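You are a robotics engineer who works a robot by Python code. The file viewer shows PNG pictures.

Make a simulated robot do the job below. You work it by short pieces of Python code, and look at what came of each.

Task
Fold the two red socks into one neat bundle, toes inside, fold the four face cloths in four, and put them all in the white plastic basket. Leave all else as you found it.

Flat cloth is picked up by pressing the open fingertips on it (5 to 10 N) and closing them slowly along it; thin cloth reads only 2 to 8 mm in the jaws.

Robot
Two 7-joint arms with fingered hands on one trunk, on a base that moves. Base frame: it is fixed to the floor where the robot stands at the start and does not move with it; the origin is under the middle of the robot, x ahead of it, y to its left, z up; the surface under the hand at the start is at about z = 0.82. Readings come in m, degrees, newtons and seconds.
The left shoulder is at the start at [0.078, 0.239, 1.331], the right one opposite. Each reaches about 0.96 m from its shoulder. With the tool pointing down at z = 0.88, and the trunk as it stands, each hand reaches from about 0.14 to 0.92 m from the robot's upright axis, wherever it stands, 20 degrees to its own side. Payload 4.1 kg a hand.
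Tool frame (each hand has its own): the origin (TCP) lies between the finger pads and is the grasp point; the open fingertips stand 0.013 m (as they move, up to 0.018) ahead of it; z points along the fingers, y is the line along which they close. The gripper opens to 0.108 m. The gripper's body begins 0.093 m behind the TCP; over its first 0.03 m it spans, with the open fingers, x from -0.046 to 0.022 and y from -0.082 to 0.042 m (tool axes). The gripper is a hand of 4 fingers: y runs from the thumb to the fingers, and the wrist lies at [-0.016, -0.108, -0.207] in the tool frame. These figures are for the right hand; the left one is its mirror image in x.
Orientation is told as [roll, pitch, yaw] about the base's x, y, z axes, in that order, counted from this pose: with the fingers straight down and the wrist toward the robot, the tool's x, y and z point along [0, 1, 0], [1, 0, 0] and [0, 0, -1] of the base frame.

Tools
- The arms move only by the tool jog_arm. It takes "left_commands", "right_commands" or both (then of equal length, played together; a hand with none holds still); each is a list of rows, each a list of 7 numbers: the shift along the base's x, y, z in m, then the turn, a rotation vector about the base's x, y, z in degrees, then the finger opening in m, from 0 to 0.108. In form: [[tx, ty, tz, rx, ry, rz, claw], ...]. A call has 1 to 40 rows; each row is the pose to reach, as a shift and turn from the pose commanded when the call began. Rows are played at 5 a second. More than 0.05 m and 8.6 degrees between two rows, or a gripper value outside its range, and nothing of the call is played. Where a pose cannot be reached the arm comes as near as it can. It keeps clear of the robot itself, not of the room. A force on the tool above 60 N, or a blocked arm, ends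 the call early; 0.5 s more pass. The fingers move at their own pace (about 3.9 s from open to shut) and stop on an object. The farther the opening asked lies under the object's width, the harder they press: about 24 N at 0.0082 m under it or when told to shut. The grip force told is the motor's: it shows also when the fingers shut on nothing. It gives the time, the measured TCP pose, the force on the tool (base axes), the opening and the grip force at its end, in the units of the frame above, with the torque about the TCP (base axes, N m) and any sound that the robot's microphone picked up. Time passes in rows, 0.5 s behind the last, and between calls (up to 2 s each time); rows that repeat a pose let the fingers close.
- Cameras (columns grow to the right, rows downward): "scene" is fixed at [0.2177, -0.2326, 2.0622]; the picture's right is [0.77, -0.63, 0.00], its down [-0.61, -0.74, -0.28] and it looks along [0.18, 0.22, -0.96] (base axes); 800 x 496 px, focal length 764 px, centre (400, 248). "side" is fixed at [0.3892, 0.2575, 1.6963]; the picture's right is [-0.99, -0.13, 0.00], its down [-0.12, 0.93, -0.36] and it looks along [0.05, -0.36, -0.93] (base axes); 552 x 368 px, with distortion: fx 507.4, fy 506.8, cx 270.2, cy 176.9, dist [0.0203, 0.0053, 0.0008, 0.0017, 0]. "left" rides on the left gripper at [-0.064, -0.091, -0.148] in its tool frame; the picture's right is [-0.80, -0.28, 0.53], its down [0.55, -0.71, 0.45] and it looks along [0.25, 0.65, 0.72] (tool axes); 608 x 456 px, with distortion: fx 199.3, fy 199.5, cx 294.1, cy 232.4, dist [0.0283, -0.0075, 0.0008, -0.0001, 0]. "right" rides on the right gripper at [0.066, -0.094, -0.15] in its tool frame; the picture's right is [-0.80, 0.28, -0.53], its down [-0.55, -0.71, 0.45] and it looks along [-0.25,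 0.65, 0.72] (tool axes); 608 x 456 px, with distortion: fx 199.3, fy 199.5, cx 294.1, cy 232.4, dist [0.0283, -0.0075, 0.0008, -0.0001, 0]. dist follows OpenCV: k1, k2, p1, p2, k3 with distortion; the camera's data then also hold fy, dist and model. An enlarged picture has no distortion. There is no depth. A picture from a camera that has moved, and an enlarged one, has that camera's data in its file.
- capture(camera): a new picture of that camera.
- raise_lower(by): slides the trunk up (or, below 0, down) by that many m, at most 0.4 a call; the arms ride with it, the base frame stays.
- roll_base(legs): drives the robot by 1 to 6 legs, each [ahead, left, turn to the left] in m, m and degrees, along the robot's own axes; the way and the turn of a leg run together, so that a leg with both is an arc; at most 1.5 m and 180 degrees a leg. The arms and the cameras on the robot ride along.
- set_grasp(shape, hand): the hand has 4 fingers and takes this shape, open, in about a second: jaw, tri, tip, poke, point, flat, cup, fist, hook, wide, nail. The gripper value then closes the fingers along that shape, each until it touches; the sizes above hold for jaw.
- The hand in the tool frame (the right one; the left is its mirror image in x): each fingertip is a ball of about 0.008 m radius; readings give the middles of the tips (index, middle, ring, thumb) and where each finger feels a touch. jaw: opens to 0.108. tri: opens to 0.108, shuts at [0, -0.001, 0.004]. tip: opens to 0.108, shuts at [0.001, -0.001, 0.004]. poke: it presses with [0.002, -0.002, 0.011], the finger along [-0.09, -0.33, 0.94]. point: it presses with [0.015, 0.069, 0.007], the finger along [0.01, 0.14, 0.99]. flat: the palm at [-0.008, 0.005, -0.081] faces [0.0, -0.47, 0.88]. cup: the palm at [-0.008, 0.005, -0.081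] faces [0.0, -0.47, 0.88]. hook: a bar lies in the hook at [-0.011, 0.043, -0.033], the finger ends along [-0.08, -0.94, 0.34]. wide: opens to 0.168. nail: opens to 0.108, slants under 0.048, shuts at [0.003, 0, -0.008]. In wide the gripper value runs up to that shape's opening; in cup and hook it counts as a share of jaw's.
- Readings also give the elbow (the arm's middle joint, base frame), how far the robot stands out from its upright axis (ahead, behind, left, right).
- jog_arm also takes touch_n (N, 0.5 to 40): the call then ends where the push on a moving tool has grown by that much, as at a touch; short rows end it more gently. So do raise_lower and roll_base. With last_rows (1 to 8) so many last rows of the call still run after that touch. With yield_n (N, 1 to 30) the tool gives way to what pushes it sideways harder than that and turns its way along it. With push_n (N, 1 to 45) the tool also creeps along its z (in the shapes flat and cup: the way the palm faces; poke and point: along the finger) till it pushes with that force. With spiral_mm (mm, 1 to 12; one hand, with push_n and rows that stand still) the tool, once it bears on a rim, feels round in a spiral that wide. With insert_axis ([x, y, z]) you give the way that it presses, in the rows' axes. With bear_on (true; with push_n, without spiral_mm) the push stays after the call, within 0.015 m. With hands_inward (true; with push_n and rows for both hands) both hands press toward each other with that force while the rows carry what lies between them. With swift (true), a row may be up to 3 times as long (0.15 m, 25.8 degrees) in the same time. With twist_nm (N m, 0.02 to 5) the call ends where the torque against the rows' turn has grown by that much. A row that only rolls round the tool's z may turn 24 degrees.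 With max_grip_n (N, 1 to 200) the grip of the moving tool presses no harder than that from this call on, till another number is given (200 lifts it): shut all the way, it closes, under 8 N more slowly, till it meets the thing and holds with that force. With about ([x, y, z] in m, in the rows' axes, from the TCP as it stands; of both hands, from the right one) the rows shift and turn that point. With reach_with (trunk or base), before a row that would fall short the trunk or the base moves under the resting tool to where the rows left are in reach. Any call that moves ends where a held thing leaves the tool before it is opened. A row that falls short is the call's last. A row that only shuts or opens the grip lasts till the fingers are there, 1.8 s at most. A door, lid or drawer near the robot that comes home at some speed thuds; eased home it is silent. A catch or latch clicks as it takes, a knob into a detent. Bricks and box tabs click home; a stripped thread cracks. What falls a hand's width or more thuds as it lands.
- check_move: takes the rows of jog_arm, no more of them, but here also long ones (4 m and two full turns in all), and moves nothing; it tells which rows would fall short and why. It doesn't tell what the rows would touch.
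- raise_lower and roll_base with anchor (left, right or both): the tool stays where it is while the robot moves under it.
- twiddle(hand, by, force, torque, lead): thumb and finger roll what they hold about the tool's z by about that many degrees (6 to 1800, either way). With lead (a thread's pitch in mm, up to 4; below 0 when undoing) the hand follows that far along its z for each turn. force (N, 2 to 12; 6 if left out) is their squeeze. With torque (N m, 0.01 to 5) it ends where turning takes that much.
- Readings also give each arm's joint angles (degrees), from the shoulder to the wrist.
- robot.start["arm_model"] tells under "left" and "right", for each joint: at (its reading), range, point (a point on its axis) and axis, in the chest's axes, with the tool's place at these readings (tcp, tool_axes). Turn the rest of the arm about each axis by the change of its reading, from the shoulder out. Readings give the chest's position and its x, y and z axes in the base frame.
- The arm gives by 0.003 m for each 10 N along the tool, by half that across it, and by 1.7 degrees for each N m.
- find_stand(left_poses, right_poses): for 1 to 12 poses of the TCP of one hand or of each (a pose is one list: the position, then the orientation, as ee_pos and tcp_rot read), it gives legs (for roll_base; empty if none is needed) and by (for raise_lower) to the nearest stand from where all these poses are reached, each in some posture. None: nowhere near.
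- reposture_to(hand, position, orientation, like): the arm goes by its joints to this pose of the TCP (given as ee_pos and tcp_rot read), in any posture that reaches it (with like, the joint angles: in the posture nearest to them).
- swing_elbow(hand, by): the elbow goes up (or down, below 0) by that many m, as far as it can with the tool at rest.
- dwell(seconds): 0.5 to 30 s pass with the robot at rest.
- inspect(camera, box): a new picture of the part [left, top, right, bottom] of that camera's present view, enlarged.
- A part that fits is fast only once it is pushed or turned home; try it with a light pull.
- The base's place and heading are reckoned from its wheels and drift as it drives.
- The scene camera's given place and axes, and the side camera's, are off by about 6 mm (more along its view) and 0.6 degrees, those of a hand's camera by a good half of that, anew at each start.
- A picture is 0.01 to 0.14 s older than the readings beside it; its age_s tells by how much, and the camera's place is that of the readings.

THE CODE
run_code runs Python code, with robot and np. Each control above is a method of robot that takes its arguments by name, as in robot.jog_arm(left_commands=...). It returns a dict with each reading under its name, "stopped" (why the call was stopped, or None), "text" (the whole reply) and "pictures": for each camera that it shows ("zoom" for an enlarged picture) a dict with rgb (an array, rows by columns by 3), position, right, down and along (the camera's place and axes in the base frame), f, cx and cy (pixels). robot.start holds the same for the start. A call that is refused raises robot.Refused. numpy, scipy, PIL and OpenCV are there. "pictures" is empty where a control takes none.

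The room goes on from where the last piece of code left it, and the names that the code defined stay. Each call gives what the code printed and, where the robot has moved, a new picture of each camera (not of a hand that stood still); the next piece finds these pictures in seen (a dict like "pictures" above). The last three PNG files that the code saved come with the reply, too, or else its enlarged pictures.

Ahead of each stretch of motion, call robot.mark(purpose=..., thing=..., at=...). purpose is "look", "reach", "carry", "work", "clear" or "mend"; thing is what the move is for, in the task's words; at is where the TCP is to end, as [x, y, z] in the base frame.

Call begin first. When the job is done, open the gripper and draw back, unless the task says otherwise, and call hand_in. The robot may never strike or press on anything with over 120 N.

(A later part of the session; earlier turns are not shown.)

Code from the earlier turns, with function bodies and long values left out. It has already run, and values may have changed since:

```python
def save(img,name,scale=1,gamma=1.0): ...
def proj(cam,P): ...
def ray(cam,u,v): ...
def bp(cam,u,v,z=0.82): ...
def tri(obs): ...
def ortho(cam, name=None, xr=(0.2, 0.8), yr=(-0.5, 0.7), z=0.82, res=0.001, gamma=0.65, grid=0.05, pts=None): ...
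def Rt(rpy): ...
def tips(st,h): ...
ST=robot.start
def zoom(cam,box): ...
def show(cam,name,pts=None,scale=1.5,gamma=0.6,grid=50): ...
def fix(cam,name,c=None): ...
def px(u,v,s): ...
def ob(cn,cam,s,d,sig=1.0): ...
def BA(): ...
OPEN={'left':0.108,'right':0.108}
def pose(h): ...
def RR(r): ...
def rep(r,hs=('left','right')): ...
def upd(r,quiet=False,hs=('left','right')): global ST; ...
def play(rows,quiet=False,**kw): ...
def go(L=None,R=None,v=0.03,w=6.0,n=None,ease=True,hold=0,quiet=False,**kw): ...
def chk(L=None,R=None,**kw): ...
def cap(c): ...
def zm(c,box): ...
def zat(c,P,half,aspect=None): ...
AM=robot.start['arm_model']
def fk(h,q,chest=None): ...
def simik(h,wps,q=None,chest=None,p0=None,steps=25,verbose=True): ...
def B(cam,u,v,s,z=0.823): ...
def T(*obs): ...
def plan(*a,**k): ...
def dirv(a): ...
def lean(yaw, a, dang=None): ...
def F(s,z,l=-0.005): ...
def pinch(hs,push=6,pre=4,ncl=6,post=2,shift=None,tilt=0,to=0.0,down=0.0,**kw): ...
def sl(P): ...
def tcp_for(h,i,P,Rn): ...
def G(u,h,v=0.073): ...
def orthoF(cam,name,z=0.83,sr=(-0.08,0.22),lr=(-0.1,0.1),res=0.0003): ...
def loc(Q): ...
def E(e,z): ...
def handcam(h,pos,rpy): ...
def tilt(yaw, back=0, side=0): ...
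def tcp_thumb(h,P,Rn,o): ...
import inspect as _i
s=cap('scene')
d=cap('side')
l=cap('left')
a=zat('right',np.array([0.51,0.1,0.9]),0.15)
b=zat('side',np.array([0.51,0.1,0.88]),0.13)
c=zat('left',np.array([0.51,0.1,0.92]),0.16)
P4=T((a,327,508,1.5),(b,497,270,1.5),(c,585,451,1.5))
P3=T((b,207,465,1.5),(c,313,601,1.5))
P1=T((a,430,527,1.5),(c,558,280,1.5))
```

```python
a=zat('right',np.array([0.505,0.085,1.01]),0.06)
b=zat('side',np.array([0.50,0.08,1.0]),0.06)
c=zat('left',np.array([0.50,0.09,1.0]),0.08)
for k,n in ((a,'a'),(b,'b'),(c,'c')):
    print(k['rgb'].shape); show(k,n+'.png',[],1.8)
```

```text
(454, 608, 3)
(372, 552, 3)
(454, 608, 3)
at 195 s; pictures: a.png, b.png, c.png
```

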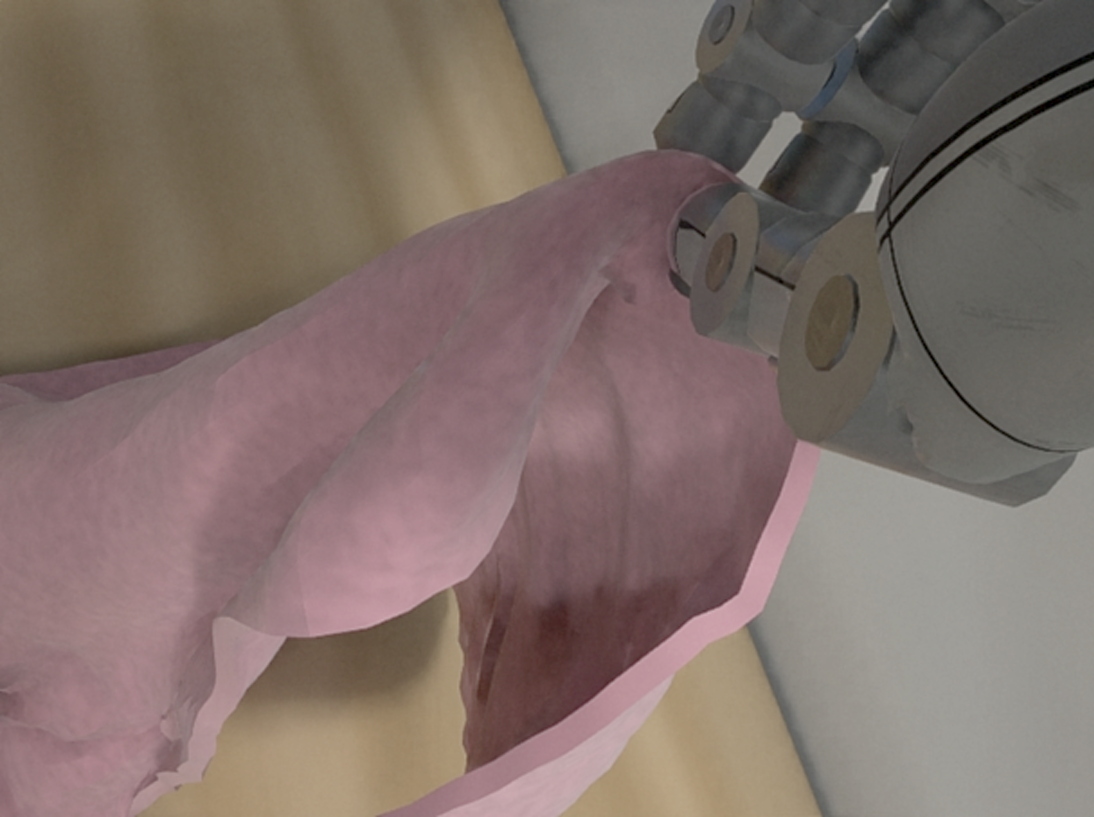

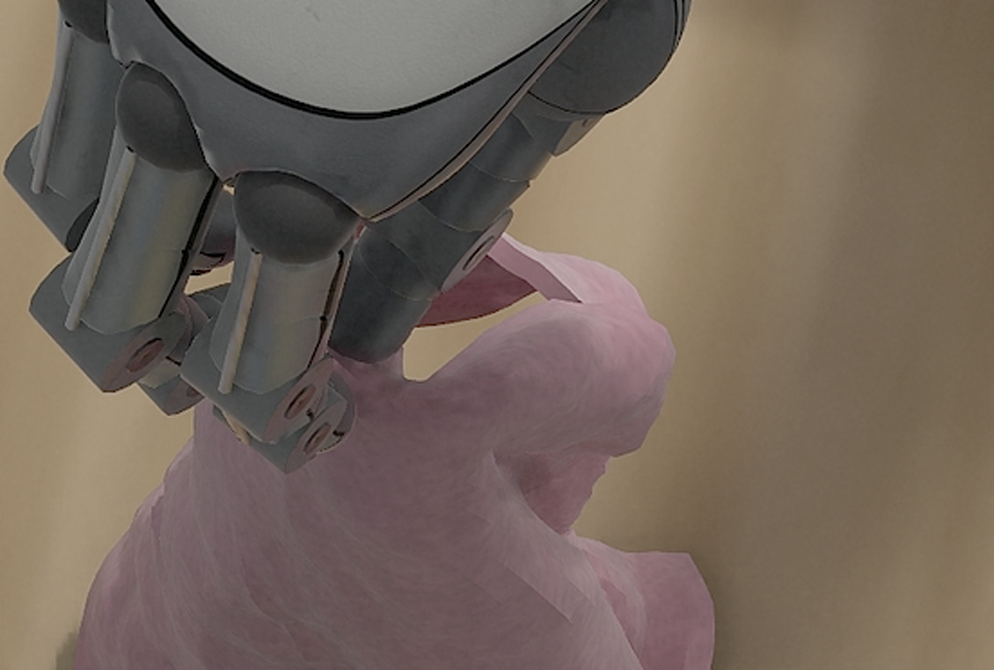

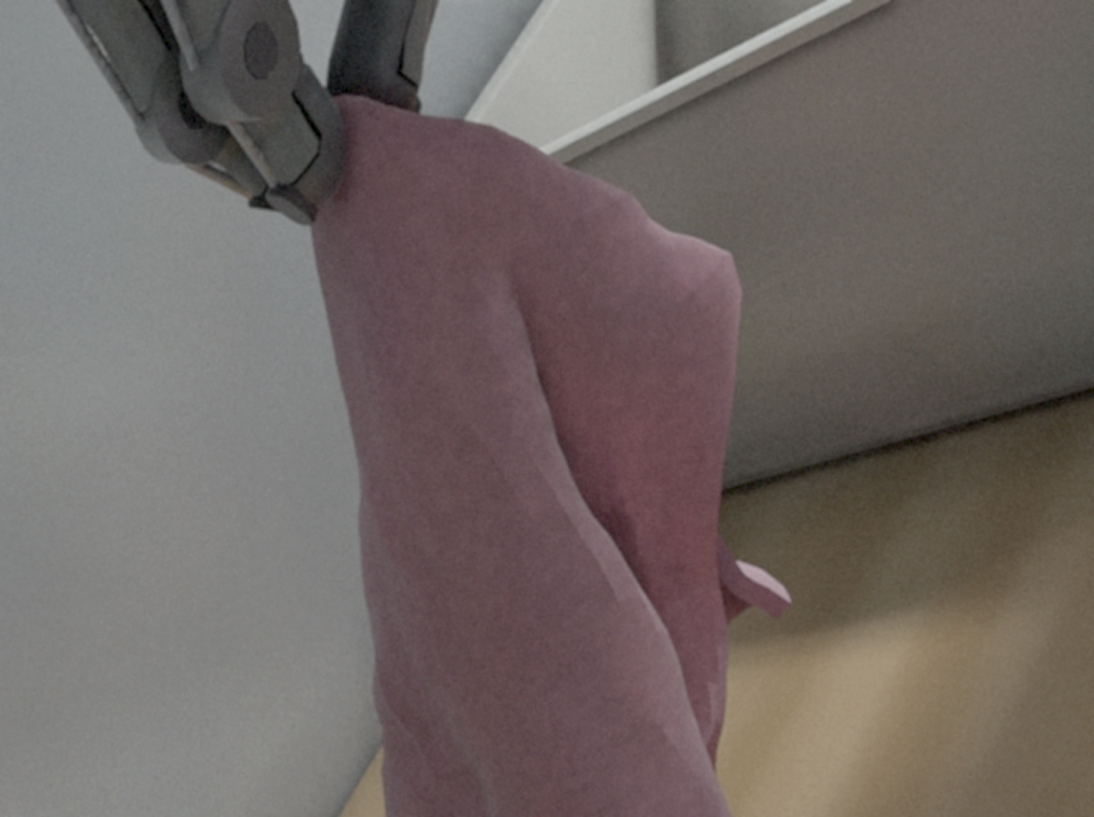

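```python
Rr=tilt(75,-25,0); pr=np.array([0.632,0.085,0.98])
Ll=lean(10,-5)
chk(L=[([0.43,0.26,0.955],RR(-15),0.035),([0.44,0.12,0.92],Ll,0.032),([0.497,0.097,0.8315],Ll,0.032)],R=[([0.58,0.088,1.02],tilt(63,-22,0),0),(pr,Rr,0),(pr,Rr,0)])
print(ST['left_joint angles'],ST['right_joint angles'],ST['left_elbow'],ST['right_elbow'])
```

```text
15 rows
every row is in reach
left fingertips at the last pose, as now bent (base frame): [[0.523, 0.093, 0.83], [0.52, 0.11, 0.83], [0.517, 0.128, 0.833], [0.471, 0.094, 0.827]]
right fingertips at the last pose, as now bent (base frame): [[0.627, 0.101, 0.982], [0.646, 0.097, 0.981], [0.66, 0.085, 0.982], [0.63, 0.083, 0.98]]
[7.3, 77.1, -47.7, 122.5, 42.7, -29.2, 17.6] [26.4, 20.7, -57.8, 117.7, 9.9, -57.8, 28.7] [0.121, 0.606, 1.311] [0.265, -0.335, 1.095]
at 195 s; pictures: scene, side
```

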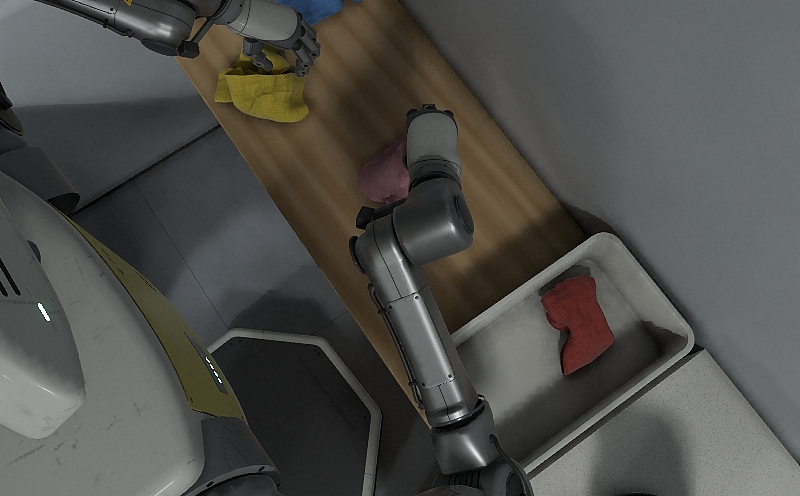

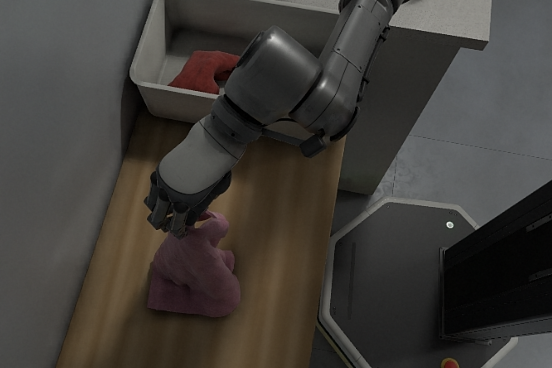

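```python
simik('right',[(pr,Rr)])
simik('left',[([0.44,0.13,0.92],lean(5,-5))])
robot.mark(purpose='reach',thing='pink face cloth, second corner',at=[0.497,0.097,0.832])
r=go(L=[([0.425,0.26,0.955],RR(-18),0.035),([0.43,0.135,0.92],lean(5,-5),0.035)],R=[([0.585,0.088,1.018],tilt(64,-23,0),0),(pr,Rr,0)],v=0.025)
a=zat('left',np.array([0.51,0.1,0.84]),0.1)
b=zat('right',np.array([0.53,0.1,0.86]),0.13)
c=zat('scene',np.array([0.53,0.1,0.86]),0.13)
for k,n in ((a,'a'),(b,'b'),(c,'c')): show(k,n+'.png',[[0.48,0.079,0.824]],1.5)
```

```text
right [0.632 0.085 0.98 ] err 0.000 q [ 62.  32. -87.  87.  92.  -7. -25.] elbow [ 0.423 -0.349  1.278] wrist [ 0.6   -0.098  1.122]
left [0.44 0.13 0.92] err 0.000 q [ -3.  21. -49. 119. -24. -78.  58.] elbow [0.071 0.357 1.048] wrist [0.313 0.135 1.117]
t 198.9 stopped: None
  left [0.4305, 0.1354, 0.9201] [0.1, -5.1, 5.2] F [0.2, -0.3, 1.1] w 0.0347 g 0.0 q [-3.1, 24.2, -51.5, 120.8, -24.3, -78.3, 61.5]
  right [0.6327, 0.0848, 0.9794] [0.1, -25.2, 75.0] F [-0.8, -0.4, 0.0] w 0.0101 g 24.2 q [59.6, 31.9, -83.9, 88.1, 86.2, -9.0, -21.6]
  | left joints allow a turn about the tool's z of: [330.0, -70.0]
  | right joints allow a turn about the tool's z of: [0.0, 0.0]
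at 199 s; pictures: scene, right, left, side, a.png, b.png, c.png
```

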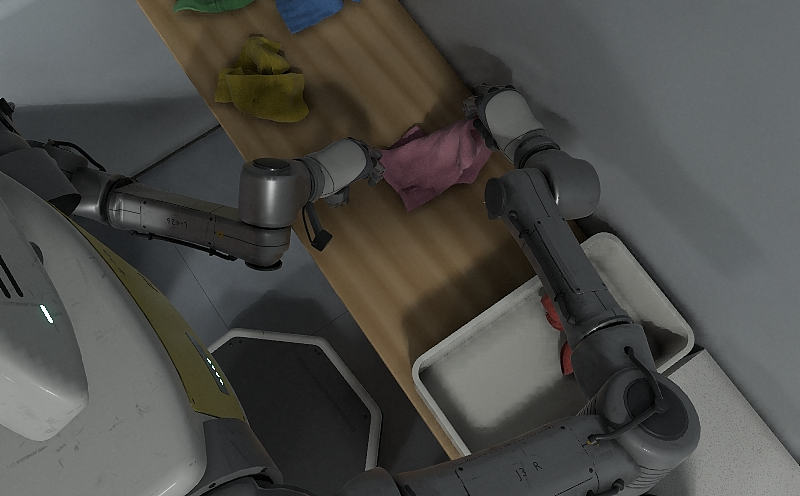

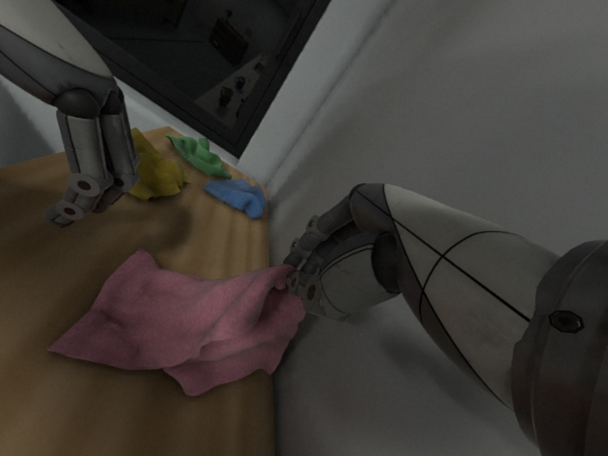

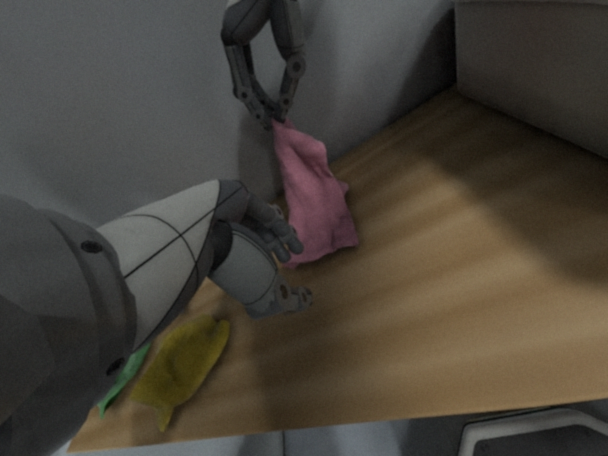

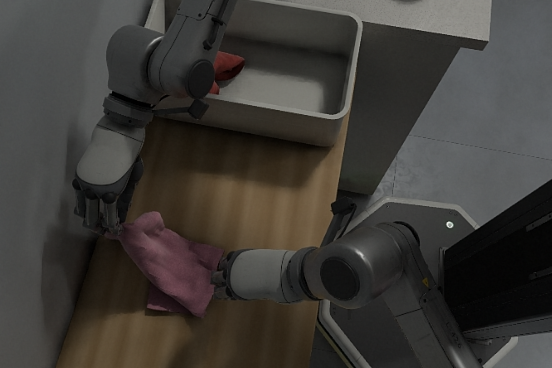

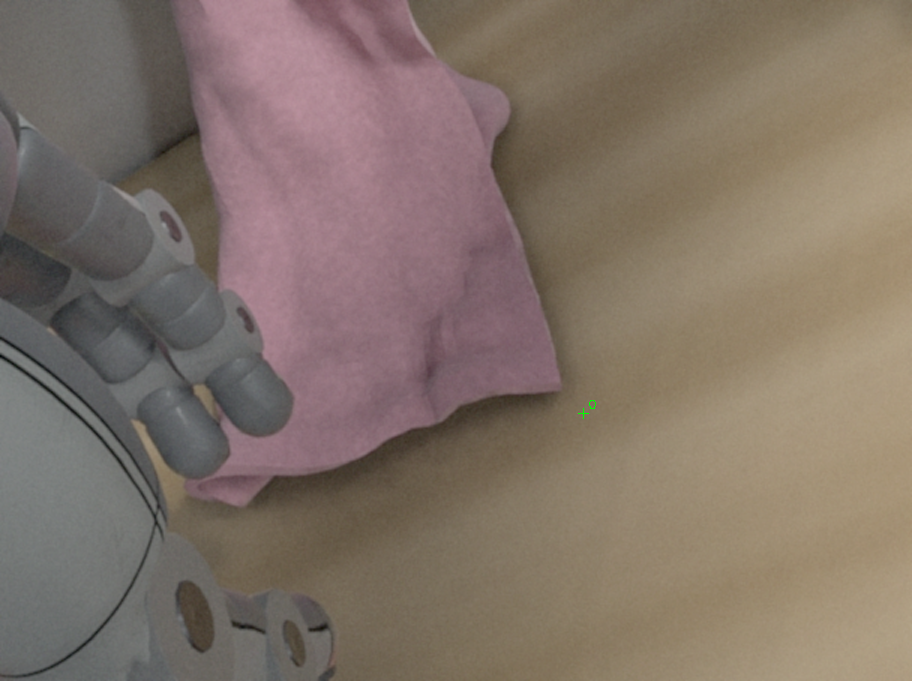

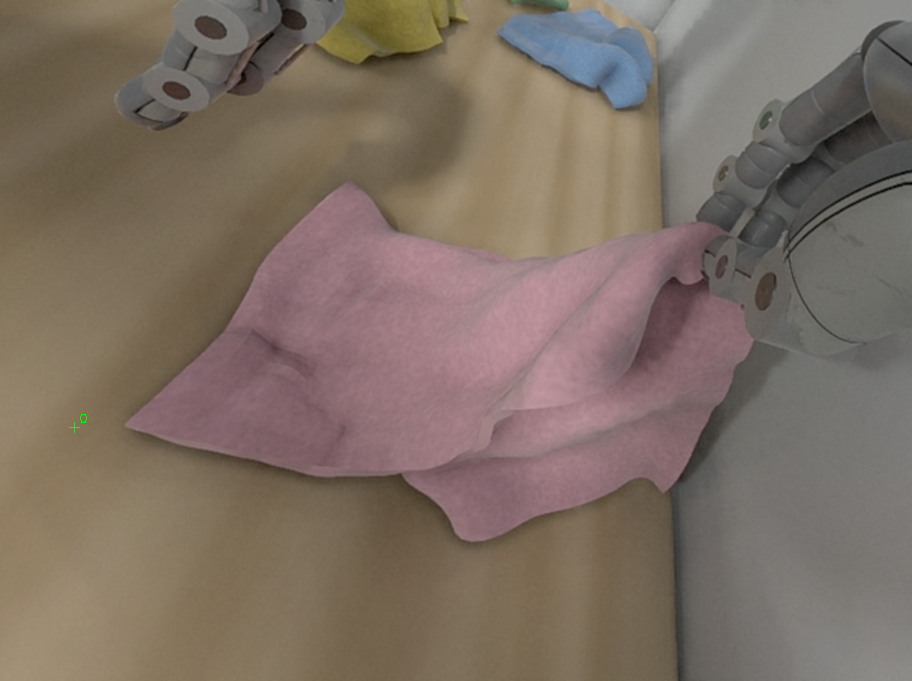

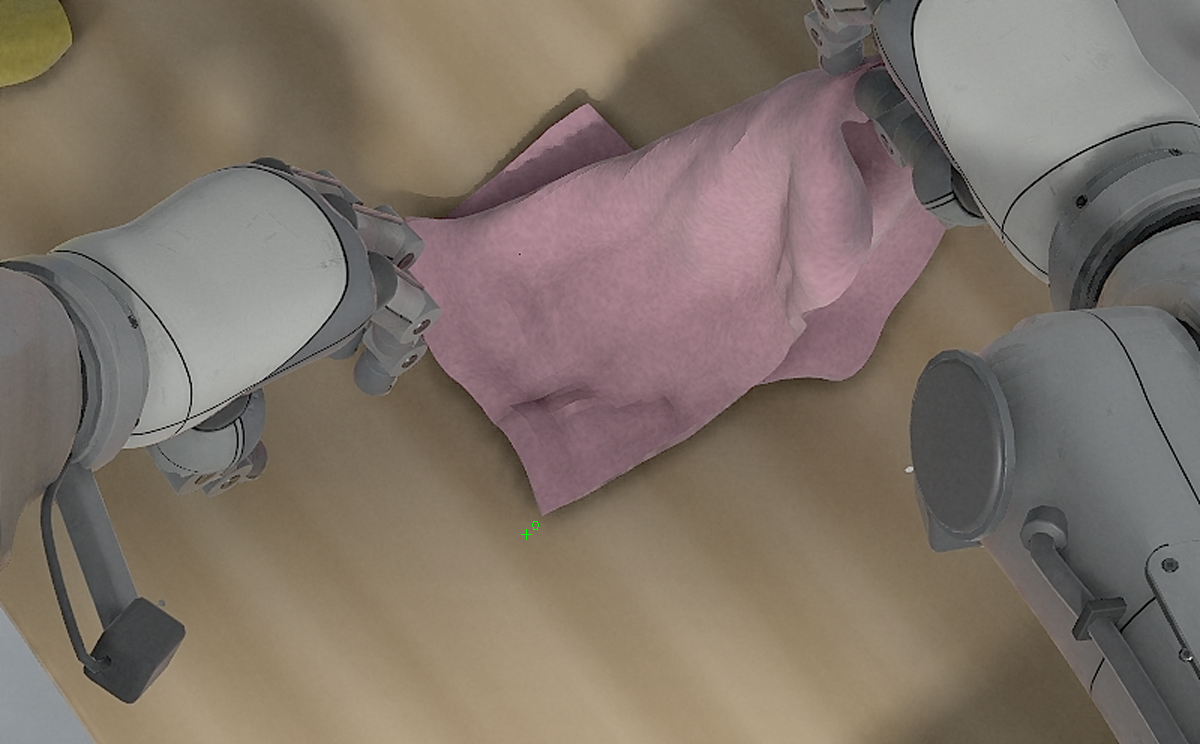

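```python
P4=T((a,560,388,1.5),(b,126,425,1.5),(c,542,515,1.5)); print('P4',P4)
print('edge to P3',T((a,440,420,1.5),(b,226,331,1.5),(c,500,425,1.5)))
print('edge to P2',B(c,690,435,1.5,0.826),B(b,320,474,1.5,0.826))
print('crease',T((a,432,368,1.5),(b,275,346,1.5),(c,548,401,1.5)))
ortho(c,'a.png',xr=(0.44,0.68),yr=(0.0,0.24),z=0.826,res=0.0003,grid=0.02)
```

```text
P4 (array([0.4904, 0.0814, 0.8233]), np.float64(1.9))
edge to P3 (array([0.4987, 0.1169, 0.8262]), np.float64(2.3))
edge to P2 [0.5488 0.0706 0.826 ] [0.5511 0.071  0.826 ]
crease (array([0.5166, 0.113 , 0.8282]), np.float64(2.1))
at 199 s; pictures: a.png
```

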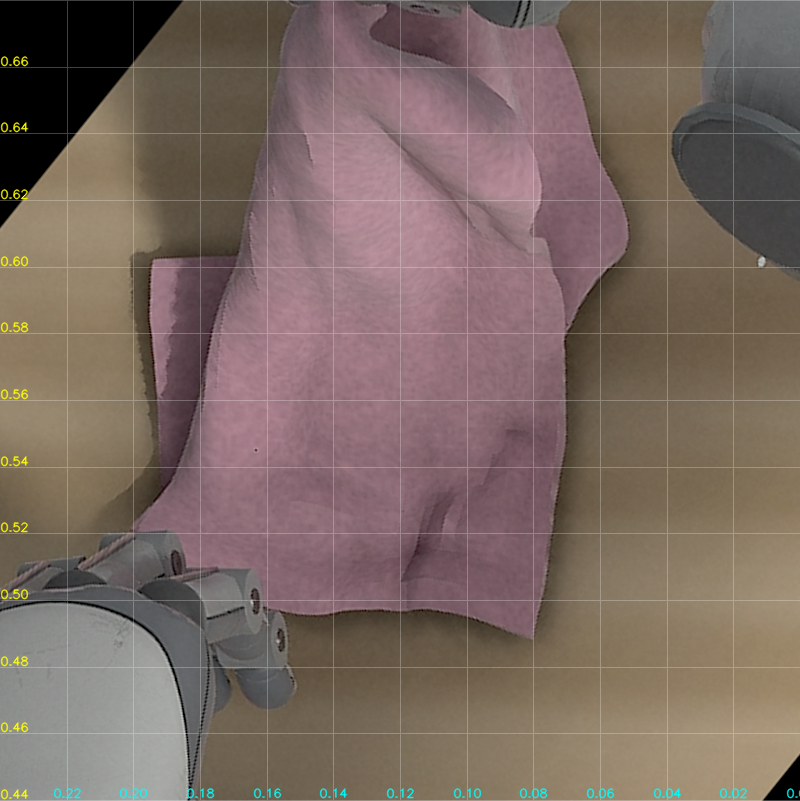

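```python
print(AM['left']['range'])
Ll=lean(22,-4); pl=tcp_thumb('left',[0.4995,0.0895,0.8295],Ll,0.032); print(pl)
pl[2]=0.8315
chk(L=[(pl+[-0.02,0.005,0.045],Ll,0.031),(pl,Ll,0.031)])
simik('left',[(pl+[-0.02,0.005,0.045],Ll),(pl,Ll)])
```

```text
[[-66.0, 170.0], [-23.0, 147.0], [-147.0, 147.0], [2.0, 144.0], [-164.0, 164.0], [-115.0, 115.0], [-172.0, 172.0]]
[0.5223 0.0965 0.8339]
7 rows
every row is in reach
left fingertips at the last pose, as now bent (base frame): [[0.548, 0.098, 0.83], [0.542, 0.114, 0.83], [0.535, 0.13, 0.833], [0.497, 0.088, 0.827]]
left [0.502 0.102 0.876] err 0.000 q [  5.  10. -47.  99. -28. -82.  73.] elbow [0.127 0.284 1.038] wrist [0.383 0.071 1.075]
left [0.522 0.097 0.832] err 0.000 q [  7.   9. -48.  89. -28. -75.  77.] elbow [0.142 0.276 1.04 ] wrist [0.403 0.066 1.03 ]
at 199 s; pictures: scene, side
```

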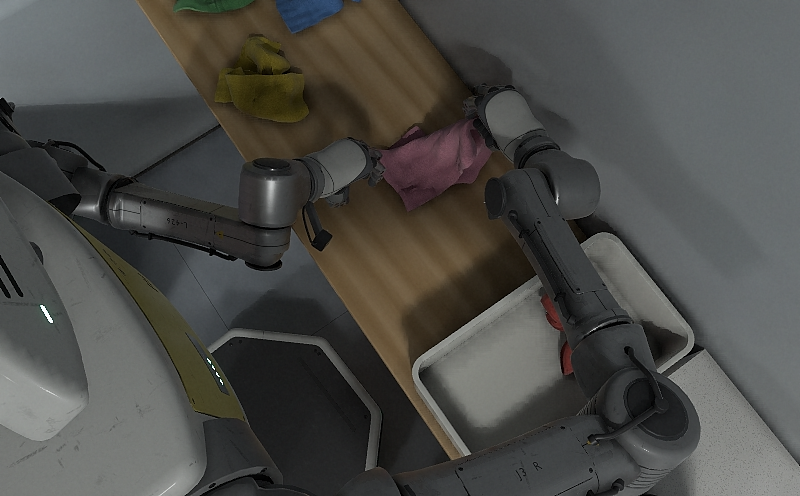

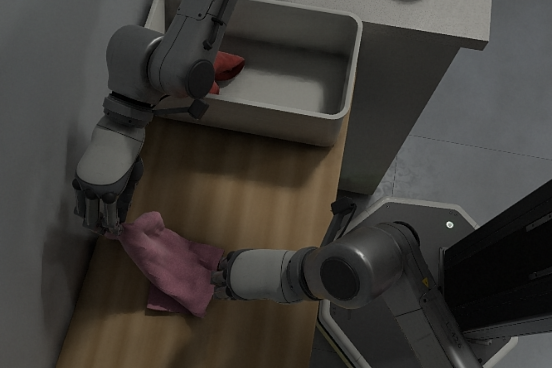

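```python
robot.mark(purpose='reach',thing='pink face cloth, second corner',at=pl.round(3).tolist())
r=go(L=[(pl+[-0.025,0.006,0.05],Ll,0.031),(pl+[-0.002,0,0.012],Ll,0.031),(pl,Ll,0.031)],v=0.02)
print(tips(ST,'left').round(4)); print([ (k,v) for k,v in r.items() if 'touch' in k])
F=ST['left_force'][2]
if 4<F<25:
    r=pinch(['left'],push=7,pre=1,ncl=6,post=3)
    print(tips(ST,'left').round(4))
a=zat('left',np.array([0.52,0.1,0.83]),0.06)
b=zat('right',np.array([0.53,0.1,0.85]),0.09)
for k,n in ((a,'a'),(b,'b')): show(k,n+'.png',[],1.5)
```

```text
t 201.2 stopped: None
  left [0.5222, 0.0958, 0.8357] [0.1, -3.8, 21.8] F [-3.3, 1.3, 12.1] w 0.0329 g 0.1 q [8.7, 11.3, -50.1, 90.3, -26.4, -76.9, 79.1]
  | left joints allow a turn about the tool's z of: [110.0, -40.0]
[[0.5475 0.098  0.8333]
 [0.5406 0.113  0.8337]
 [0.5347 0.1302 0.8367]
 [0.5003 0.0885 0.8312]]
[]
t 205.1 stopped: None
  left [0.523, 0.0956, 0.8346] [0.1, -4.1, 21.8] F [-0.4, -0.3, 8.3] w 0.0063 g 23.9 q [8.5, 11.3, -50.1, 90.2, -26.8, -76.6, 79.3]
  | left_mean force: [-0.55, -0.17, 6.84]
  | right_mean force: [-1.65, 0.76, -0.1]
  | left joints allow a turn about the tool's z of: [110.0, -40.0]
[[0.536  0.0927 0.8319]
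 [0.5296 0.1077 0.8322]
 [0.5185 0.1229 0.8358]
 [0.5186 0.0916 0.8334]]
at 205 s; pictures: scene, left, side, a.png, b.png
```

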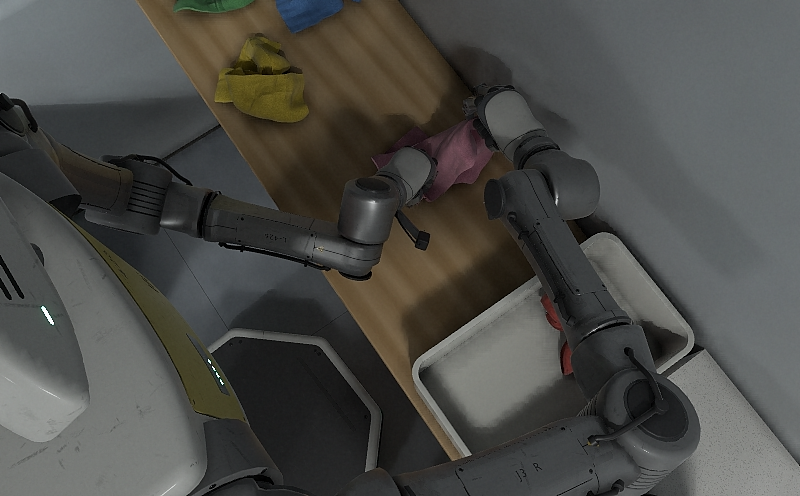

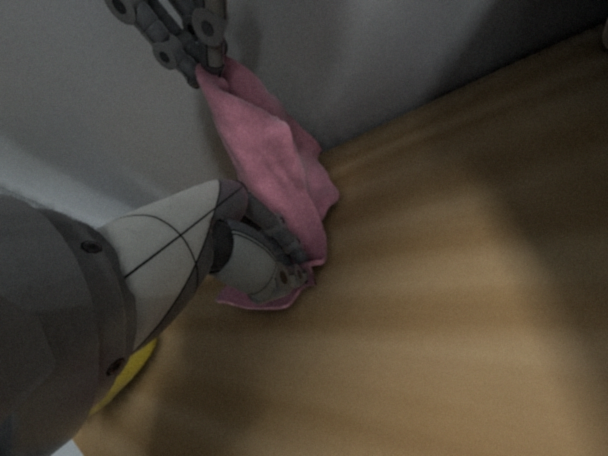

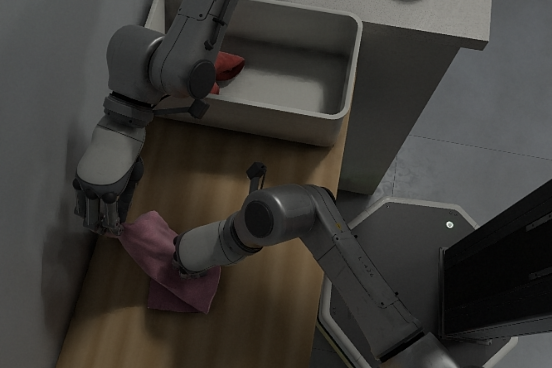

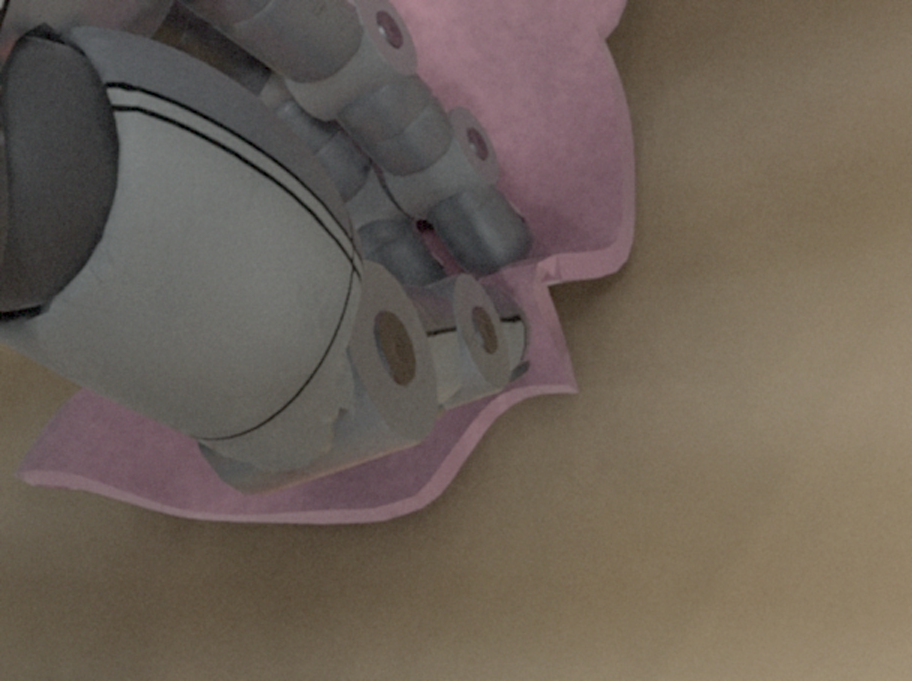

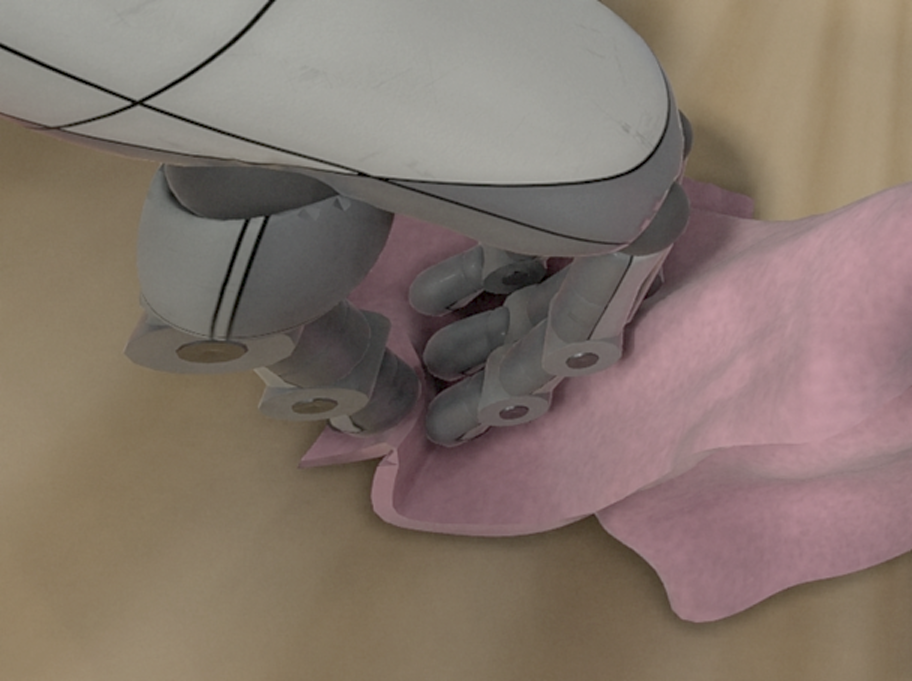

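```python
Lw=[([0.515,0.105,0.875],lean(15,-5),0),([0.50,0.135,0.95],lean(-10,-8),0),([0.475,0.18,1.05],lean(-38,-10),0),([0.47,0.20,1.11],lean(-55,-10),0)]
Rw=[([0.63,0.078,0.995],tilt(74,-24,0),0),([0.615,0.06,1.04],tilt(70,-20,0),0),([0.555,0.035,1.09],tilt(60,-15,0),0),([0.458,0.02,1.11],tilt(48,-10,0),0)]
chk(L=Lw,R=Rw,v=0.025)
simik('right',[(w[0],w[1]) for w in Rw]); simik('left',[(w[0],w[1]) for w in Lw])
```

```text
17 rows
every row is in reach
left fingertips at the last pose, as now bent (base frame): [[0.468, 0.186, 1.106], [0.482, 0.197, 1.106], [0.494, 0.211, 1.109], [0.463, 0.204, 1.106]]
right fingertips at the last pose, as now bent (base frame): [[0.461, 0.037, 1.108], [0.475, 0.025, 1.107], [0.483, 0.008, 1.11], [0.455, 0.02, 1.111]]
right [0.63  0.078 0.995] err 0.000 q [ 58.  33. -81.  91.  74. -13. -11.] elbow [ 0.409 -0.366  1.258] wrist [ 0.595 -0.102  1.14 ]
right [0.615 0.06  1.04 ] err 0.000 q [ 52.  36. -71. 101.  55. -27.   7.] elbow [ 0.388 -0.394  1.242] wrist [ 0.571 -0.108  1.197]
right [0.555 0.035 1.09 ] err 0.000 q [ 45.  39. -63. 120.  35. -49.  29.] elbow [ 0.355 -0.42   1.216] wrist [ 0.49  -0.11   1.262]
right [0.458 0.02  1.11 ] err 0.000 q [ 39.  36. -65. 138.  19. -75.  47.] elbow [ 0.326 -0.412  1.178] wrist [ 0.375 -0.097  1.295]
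left [0.515 0.105 0.875] err 0.000 q [  8.  16. -50. 100. -24. -78.  72.] elbow [0.146 0.318 1.046] wrist [0.389 0.088 1.072]
left [0.5   0.135 0.95 ] err 0.000 q [  9.  33. -51. 120.  -9. -69.  55.] elbow [0.15  0.426 1.089] wrist [0.369 0.175 1.14 ]
left [0.475 0.18  1.05 ] err 0.000 q [ 15.  60. -49. 137.  20. -52.  39.] elbow [0.171 0.554 1.217] wrist [0.373 0.281 1.235]
left [0.47 0.2  1.11] err 0.000 q [ 27.  77. -51. 140.  48. -37.  22.] elbow [0.194 0.596 1.335] wrist [0.402 0.326 1.295]
at 205 s; pictures: scene, side
```

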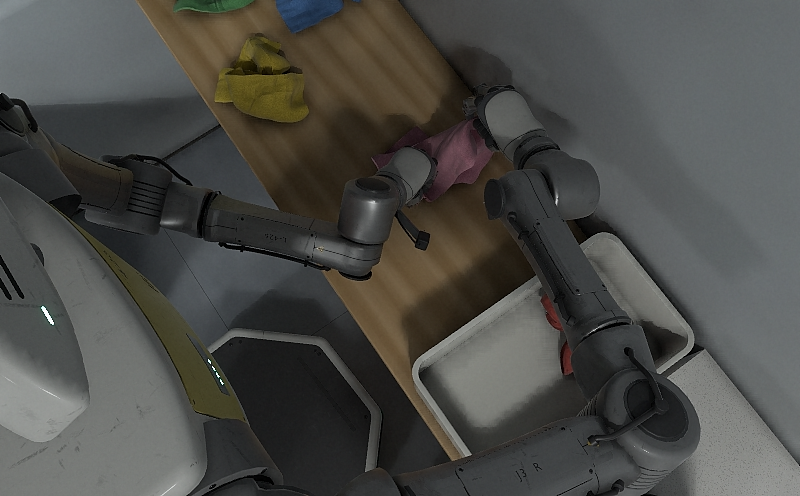

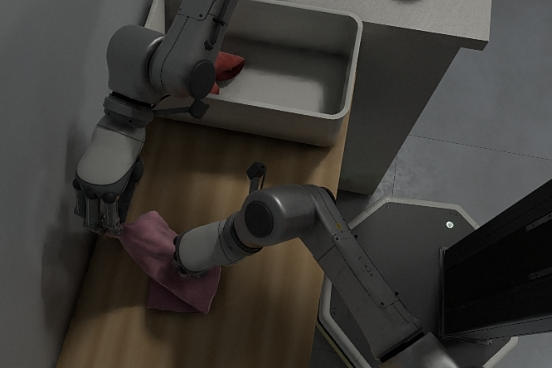

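```python
Lw=[([0.517,0.105,0.875],lean(15,-5),0),([0.505,0.135,0.95],lean(-10,-8),0),([0.495,0.18,1.05],lean(-38,-10),0),([0.506,0.20,1.11],lean(-55,-10),0)]
Rw=[([0.63,0.078,0.995],tilt(74,-24,0),0),([0.615,0.06,1.04],tilt(70,-20,0),0),([0.565,0.035,1.09],tilt(60,-15,0),0),([0.494,0.02,1.11],tilt(48,-10,0),0)]
robot.mark(purpose='work',thing='pink face cloth: lift by two corners',at=[0.5,0.11,1.11])
r=go(L=Lw,R=Rw,v=0.022)
a=zat('left',np.array([0.5,0.11,0.98]),0.2)
b=zat('right',np.array([0.5,0.11,0.98]),0.2)
c=zat('side',np.array([0.5,0.11,0.98]),0.16)
for k,n in ((a,'a'),(b,'b'),(c,'c')): show(k,n+'.png',[],1.5)
```

```text
t 209.7 stopped: None
  left [0.5044, 0.1997, 1.1078] [-0.2, -9.9, -54.8] F [0.3, -0.2, 0.6] w 0.0038 g 23.6 q [30.4, 74.1, -51.6, 136.1, 52.5, -38.1, 18.5]
  right [0.4938, 0.0199, 1.11] [0.0, -9.7, 48.0] F [0.1, 0.2, -1.1] w 0.0084 g 24.4 q [41.6, 37.0, -63.8, 133.5, 22.9, -71.0, 45.8]
  | left joints allow a turn about the tool's z of: [220.0, -90.0]
  | right joints allow a turn about the tool's z of: [60.0, -310.0]
at 211 s; pictures: scene, right, left, side, a.png, b.png, c.png
```

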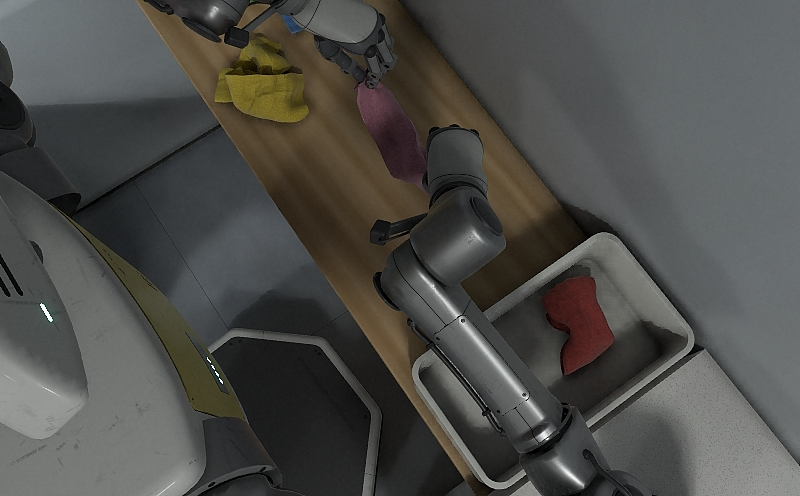

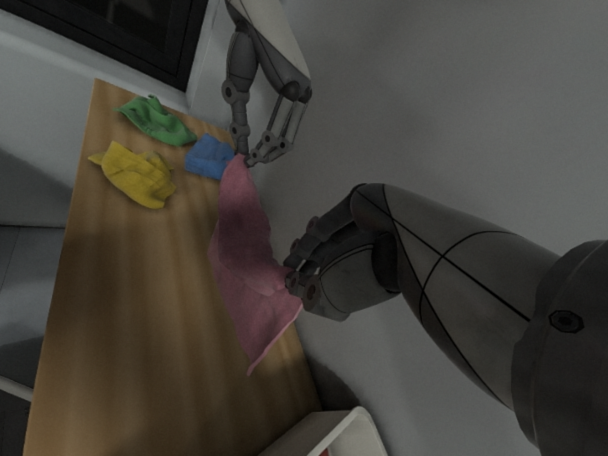

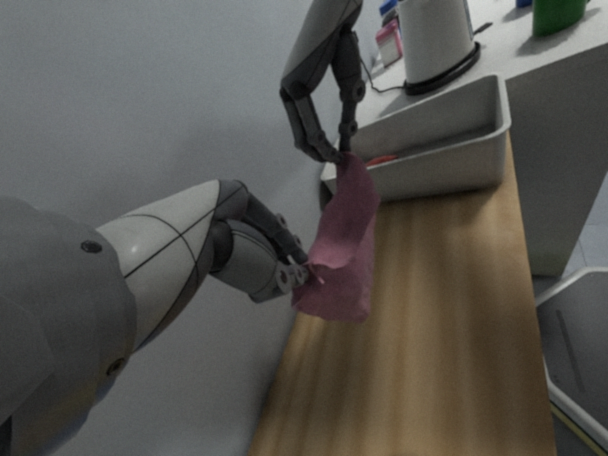

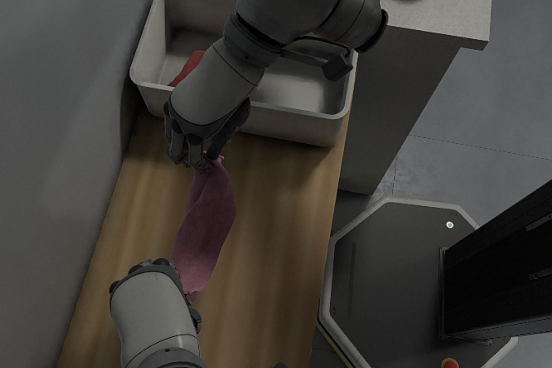

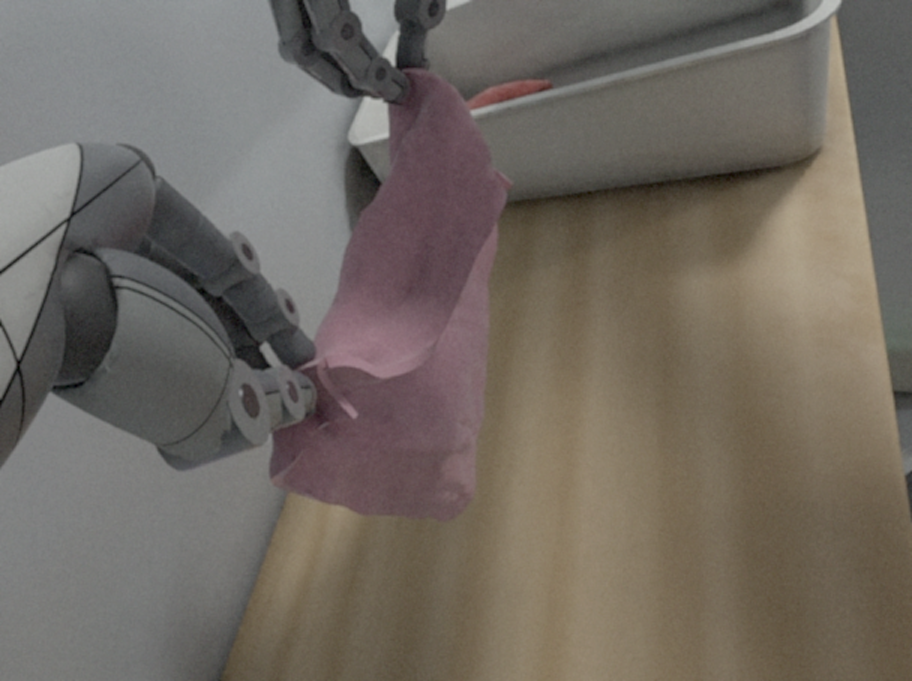

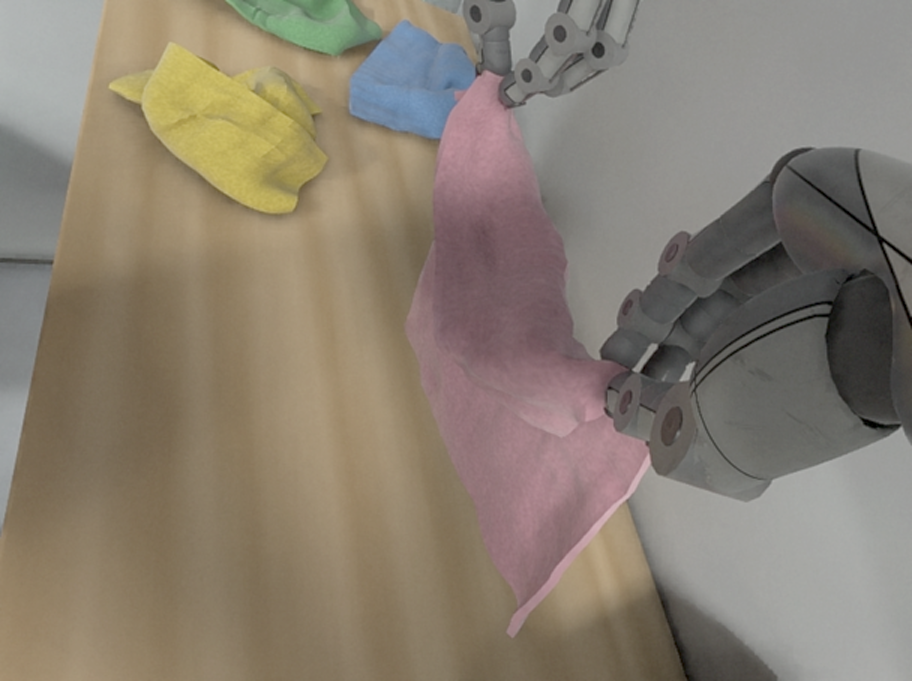

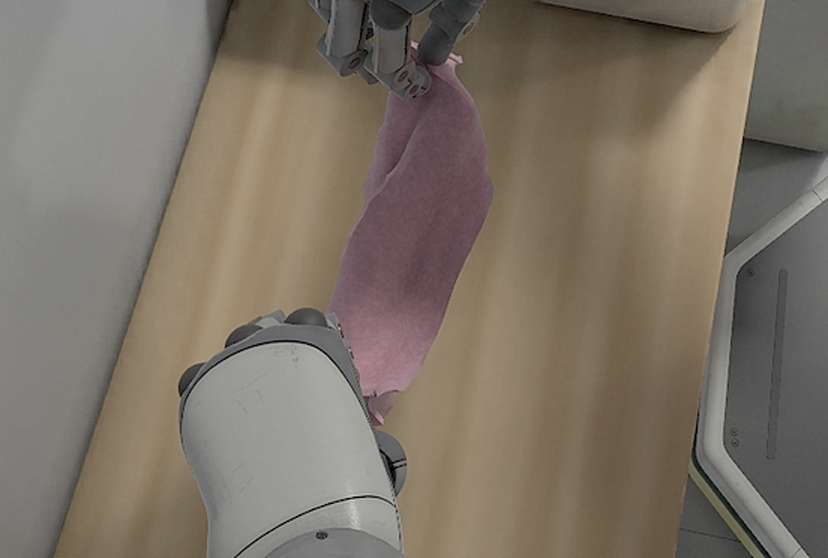

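```python
print('P1',T((b,512,633,1.5),(a,508,185,1.5),(c,461,60,1.5)))
print('P3',T((a,457,517,1.5),(b,408,322,1.5)))
# top edge by epipolar matching side<->left
def curve_tri(c1,pts1,c2,pts2,s=1.5):
    p2=np.array(pts2,float); tt=np.linspace(0,len(p2)-1,200); d2=np.c_[np.interp(tt,np.arange(len(p2)),p2[:,0]),np.interp(tt,np.arange(len(p2)),p2[:,1])]
    out=[]
    for u,v in pts1:
        best=min((T((c1,u,v,s),(c2,*q,s)) for q in d2),key=lambda x:x[1]); out.append(best[0]); print((u,v),best[0].round(3),round(best[1],1))
    return np.array(out)
E=curve_tri(c,[(402,390),(425,362),(447,305),(465,260),(485,220),(493,190),(485,140),(470,100)],a,[(330,365),(385,378),(425,362),(450,310),(475,255),(500,205),(492,160),(465,105),(430,72)])
print(np.linalg.norm(np.diff(E,axis=0),axis=1).sum())
s=zat('scene',np.array([0.5,0.11,1.0]),0.14); show(s,'a.png',[],1.5)
```

```text
P1 (array([ 0.4988, -0.0386,  0.9555]), np.float64(3.3))
P3 (array([0.5268, 0.183 , 0.8777]), np.float64(3.6))
(402, 390) [0.48  0.185 1.088] 0.1
(425, 362) [0.474 0.168 1.067] 0.0
(447, 305) [0.468 0.138 1.064] 0.2
(465, 260) [0.463 0.114 1.063] 0.2
(485, 220) [0.456 0.092 1.064] 0.0
(493, 190) [0.452 0.081 1.085] 0.2
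(485, 140) [0.465 0.045 1.054] 1.7
(470, 100) [0.479 0.012 1.025] 0.1
0.22543596106615307
at 211 s; pictures: a.png
```

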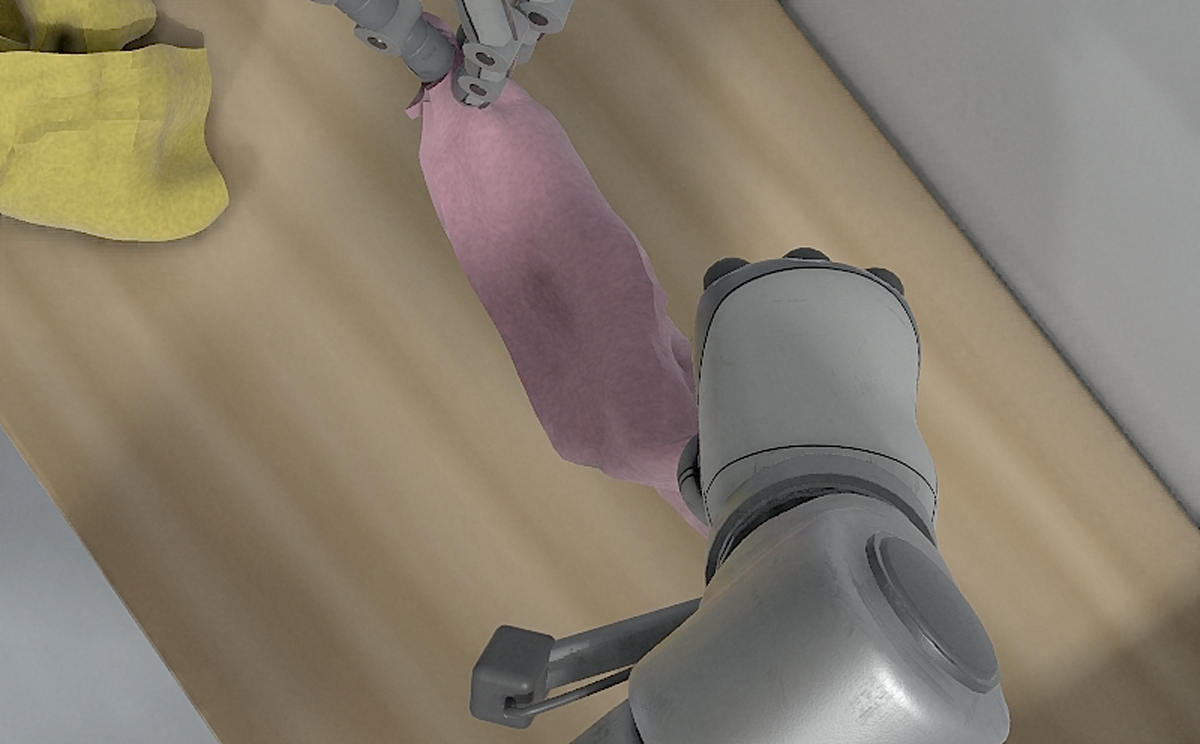

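```python
K=T((s,558,455,1.5),(c,493,190,1.5)); print(K)
K=K[0]
a=zat('right',K,0.07); b=zat('left',K,0.08); c=zat('side',K,0.06)
for k,n in ((a,'a'),(b,'b'),(c,'c')): show(k,n+'.png',[K],1.8,gamma=0.55)
```

```text
(array([0.4534, 0.0746, 1.0619]), np.float64(1.6))
at 211 s; pictures: a.png, b.png, c.png
```

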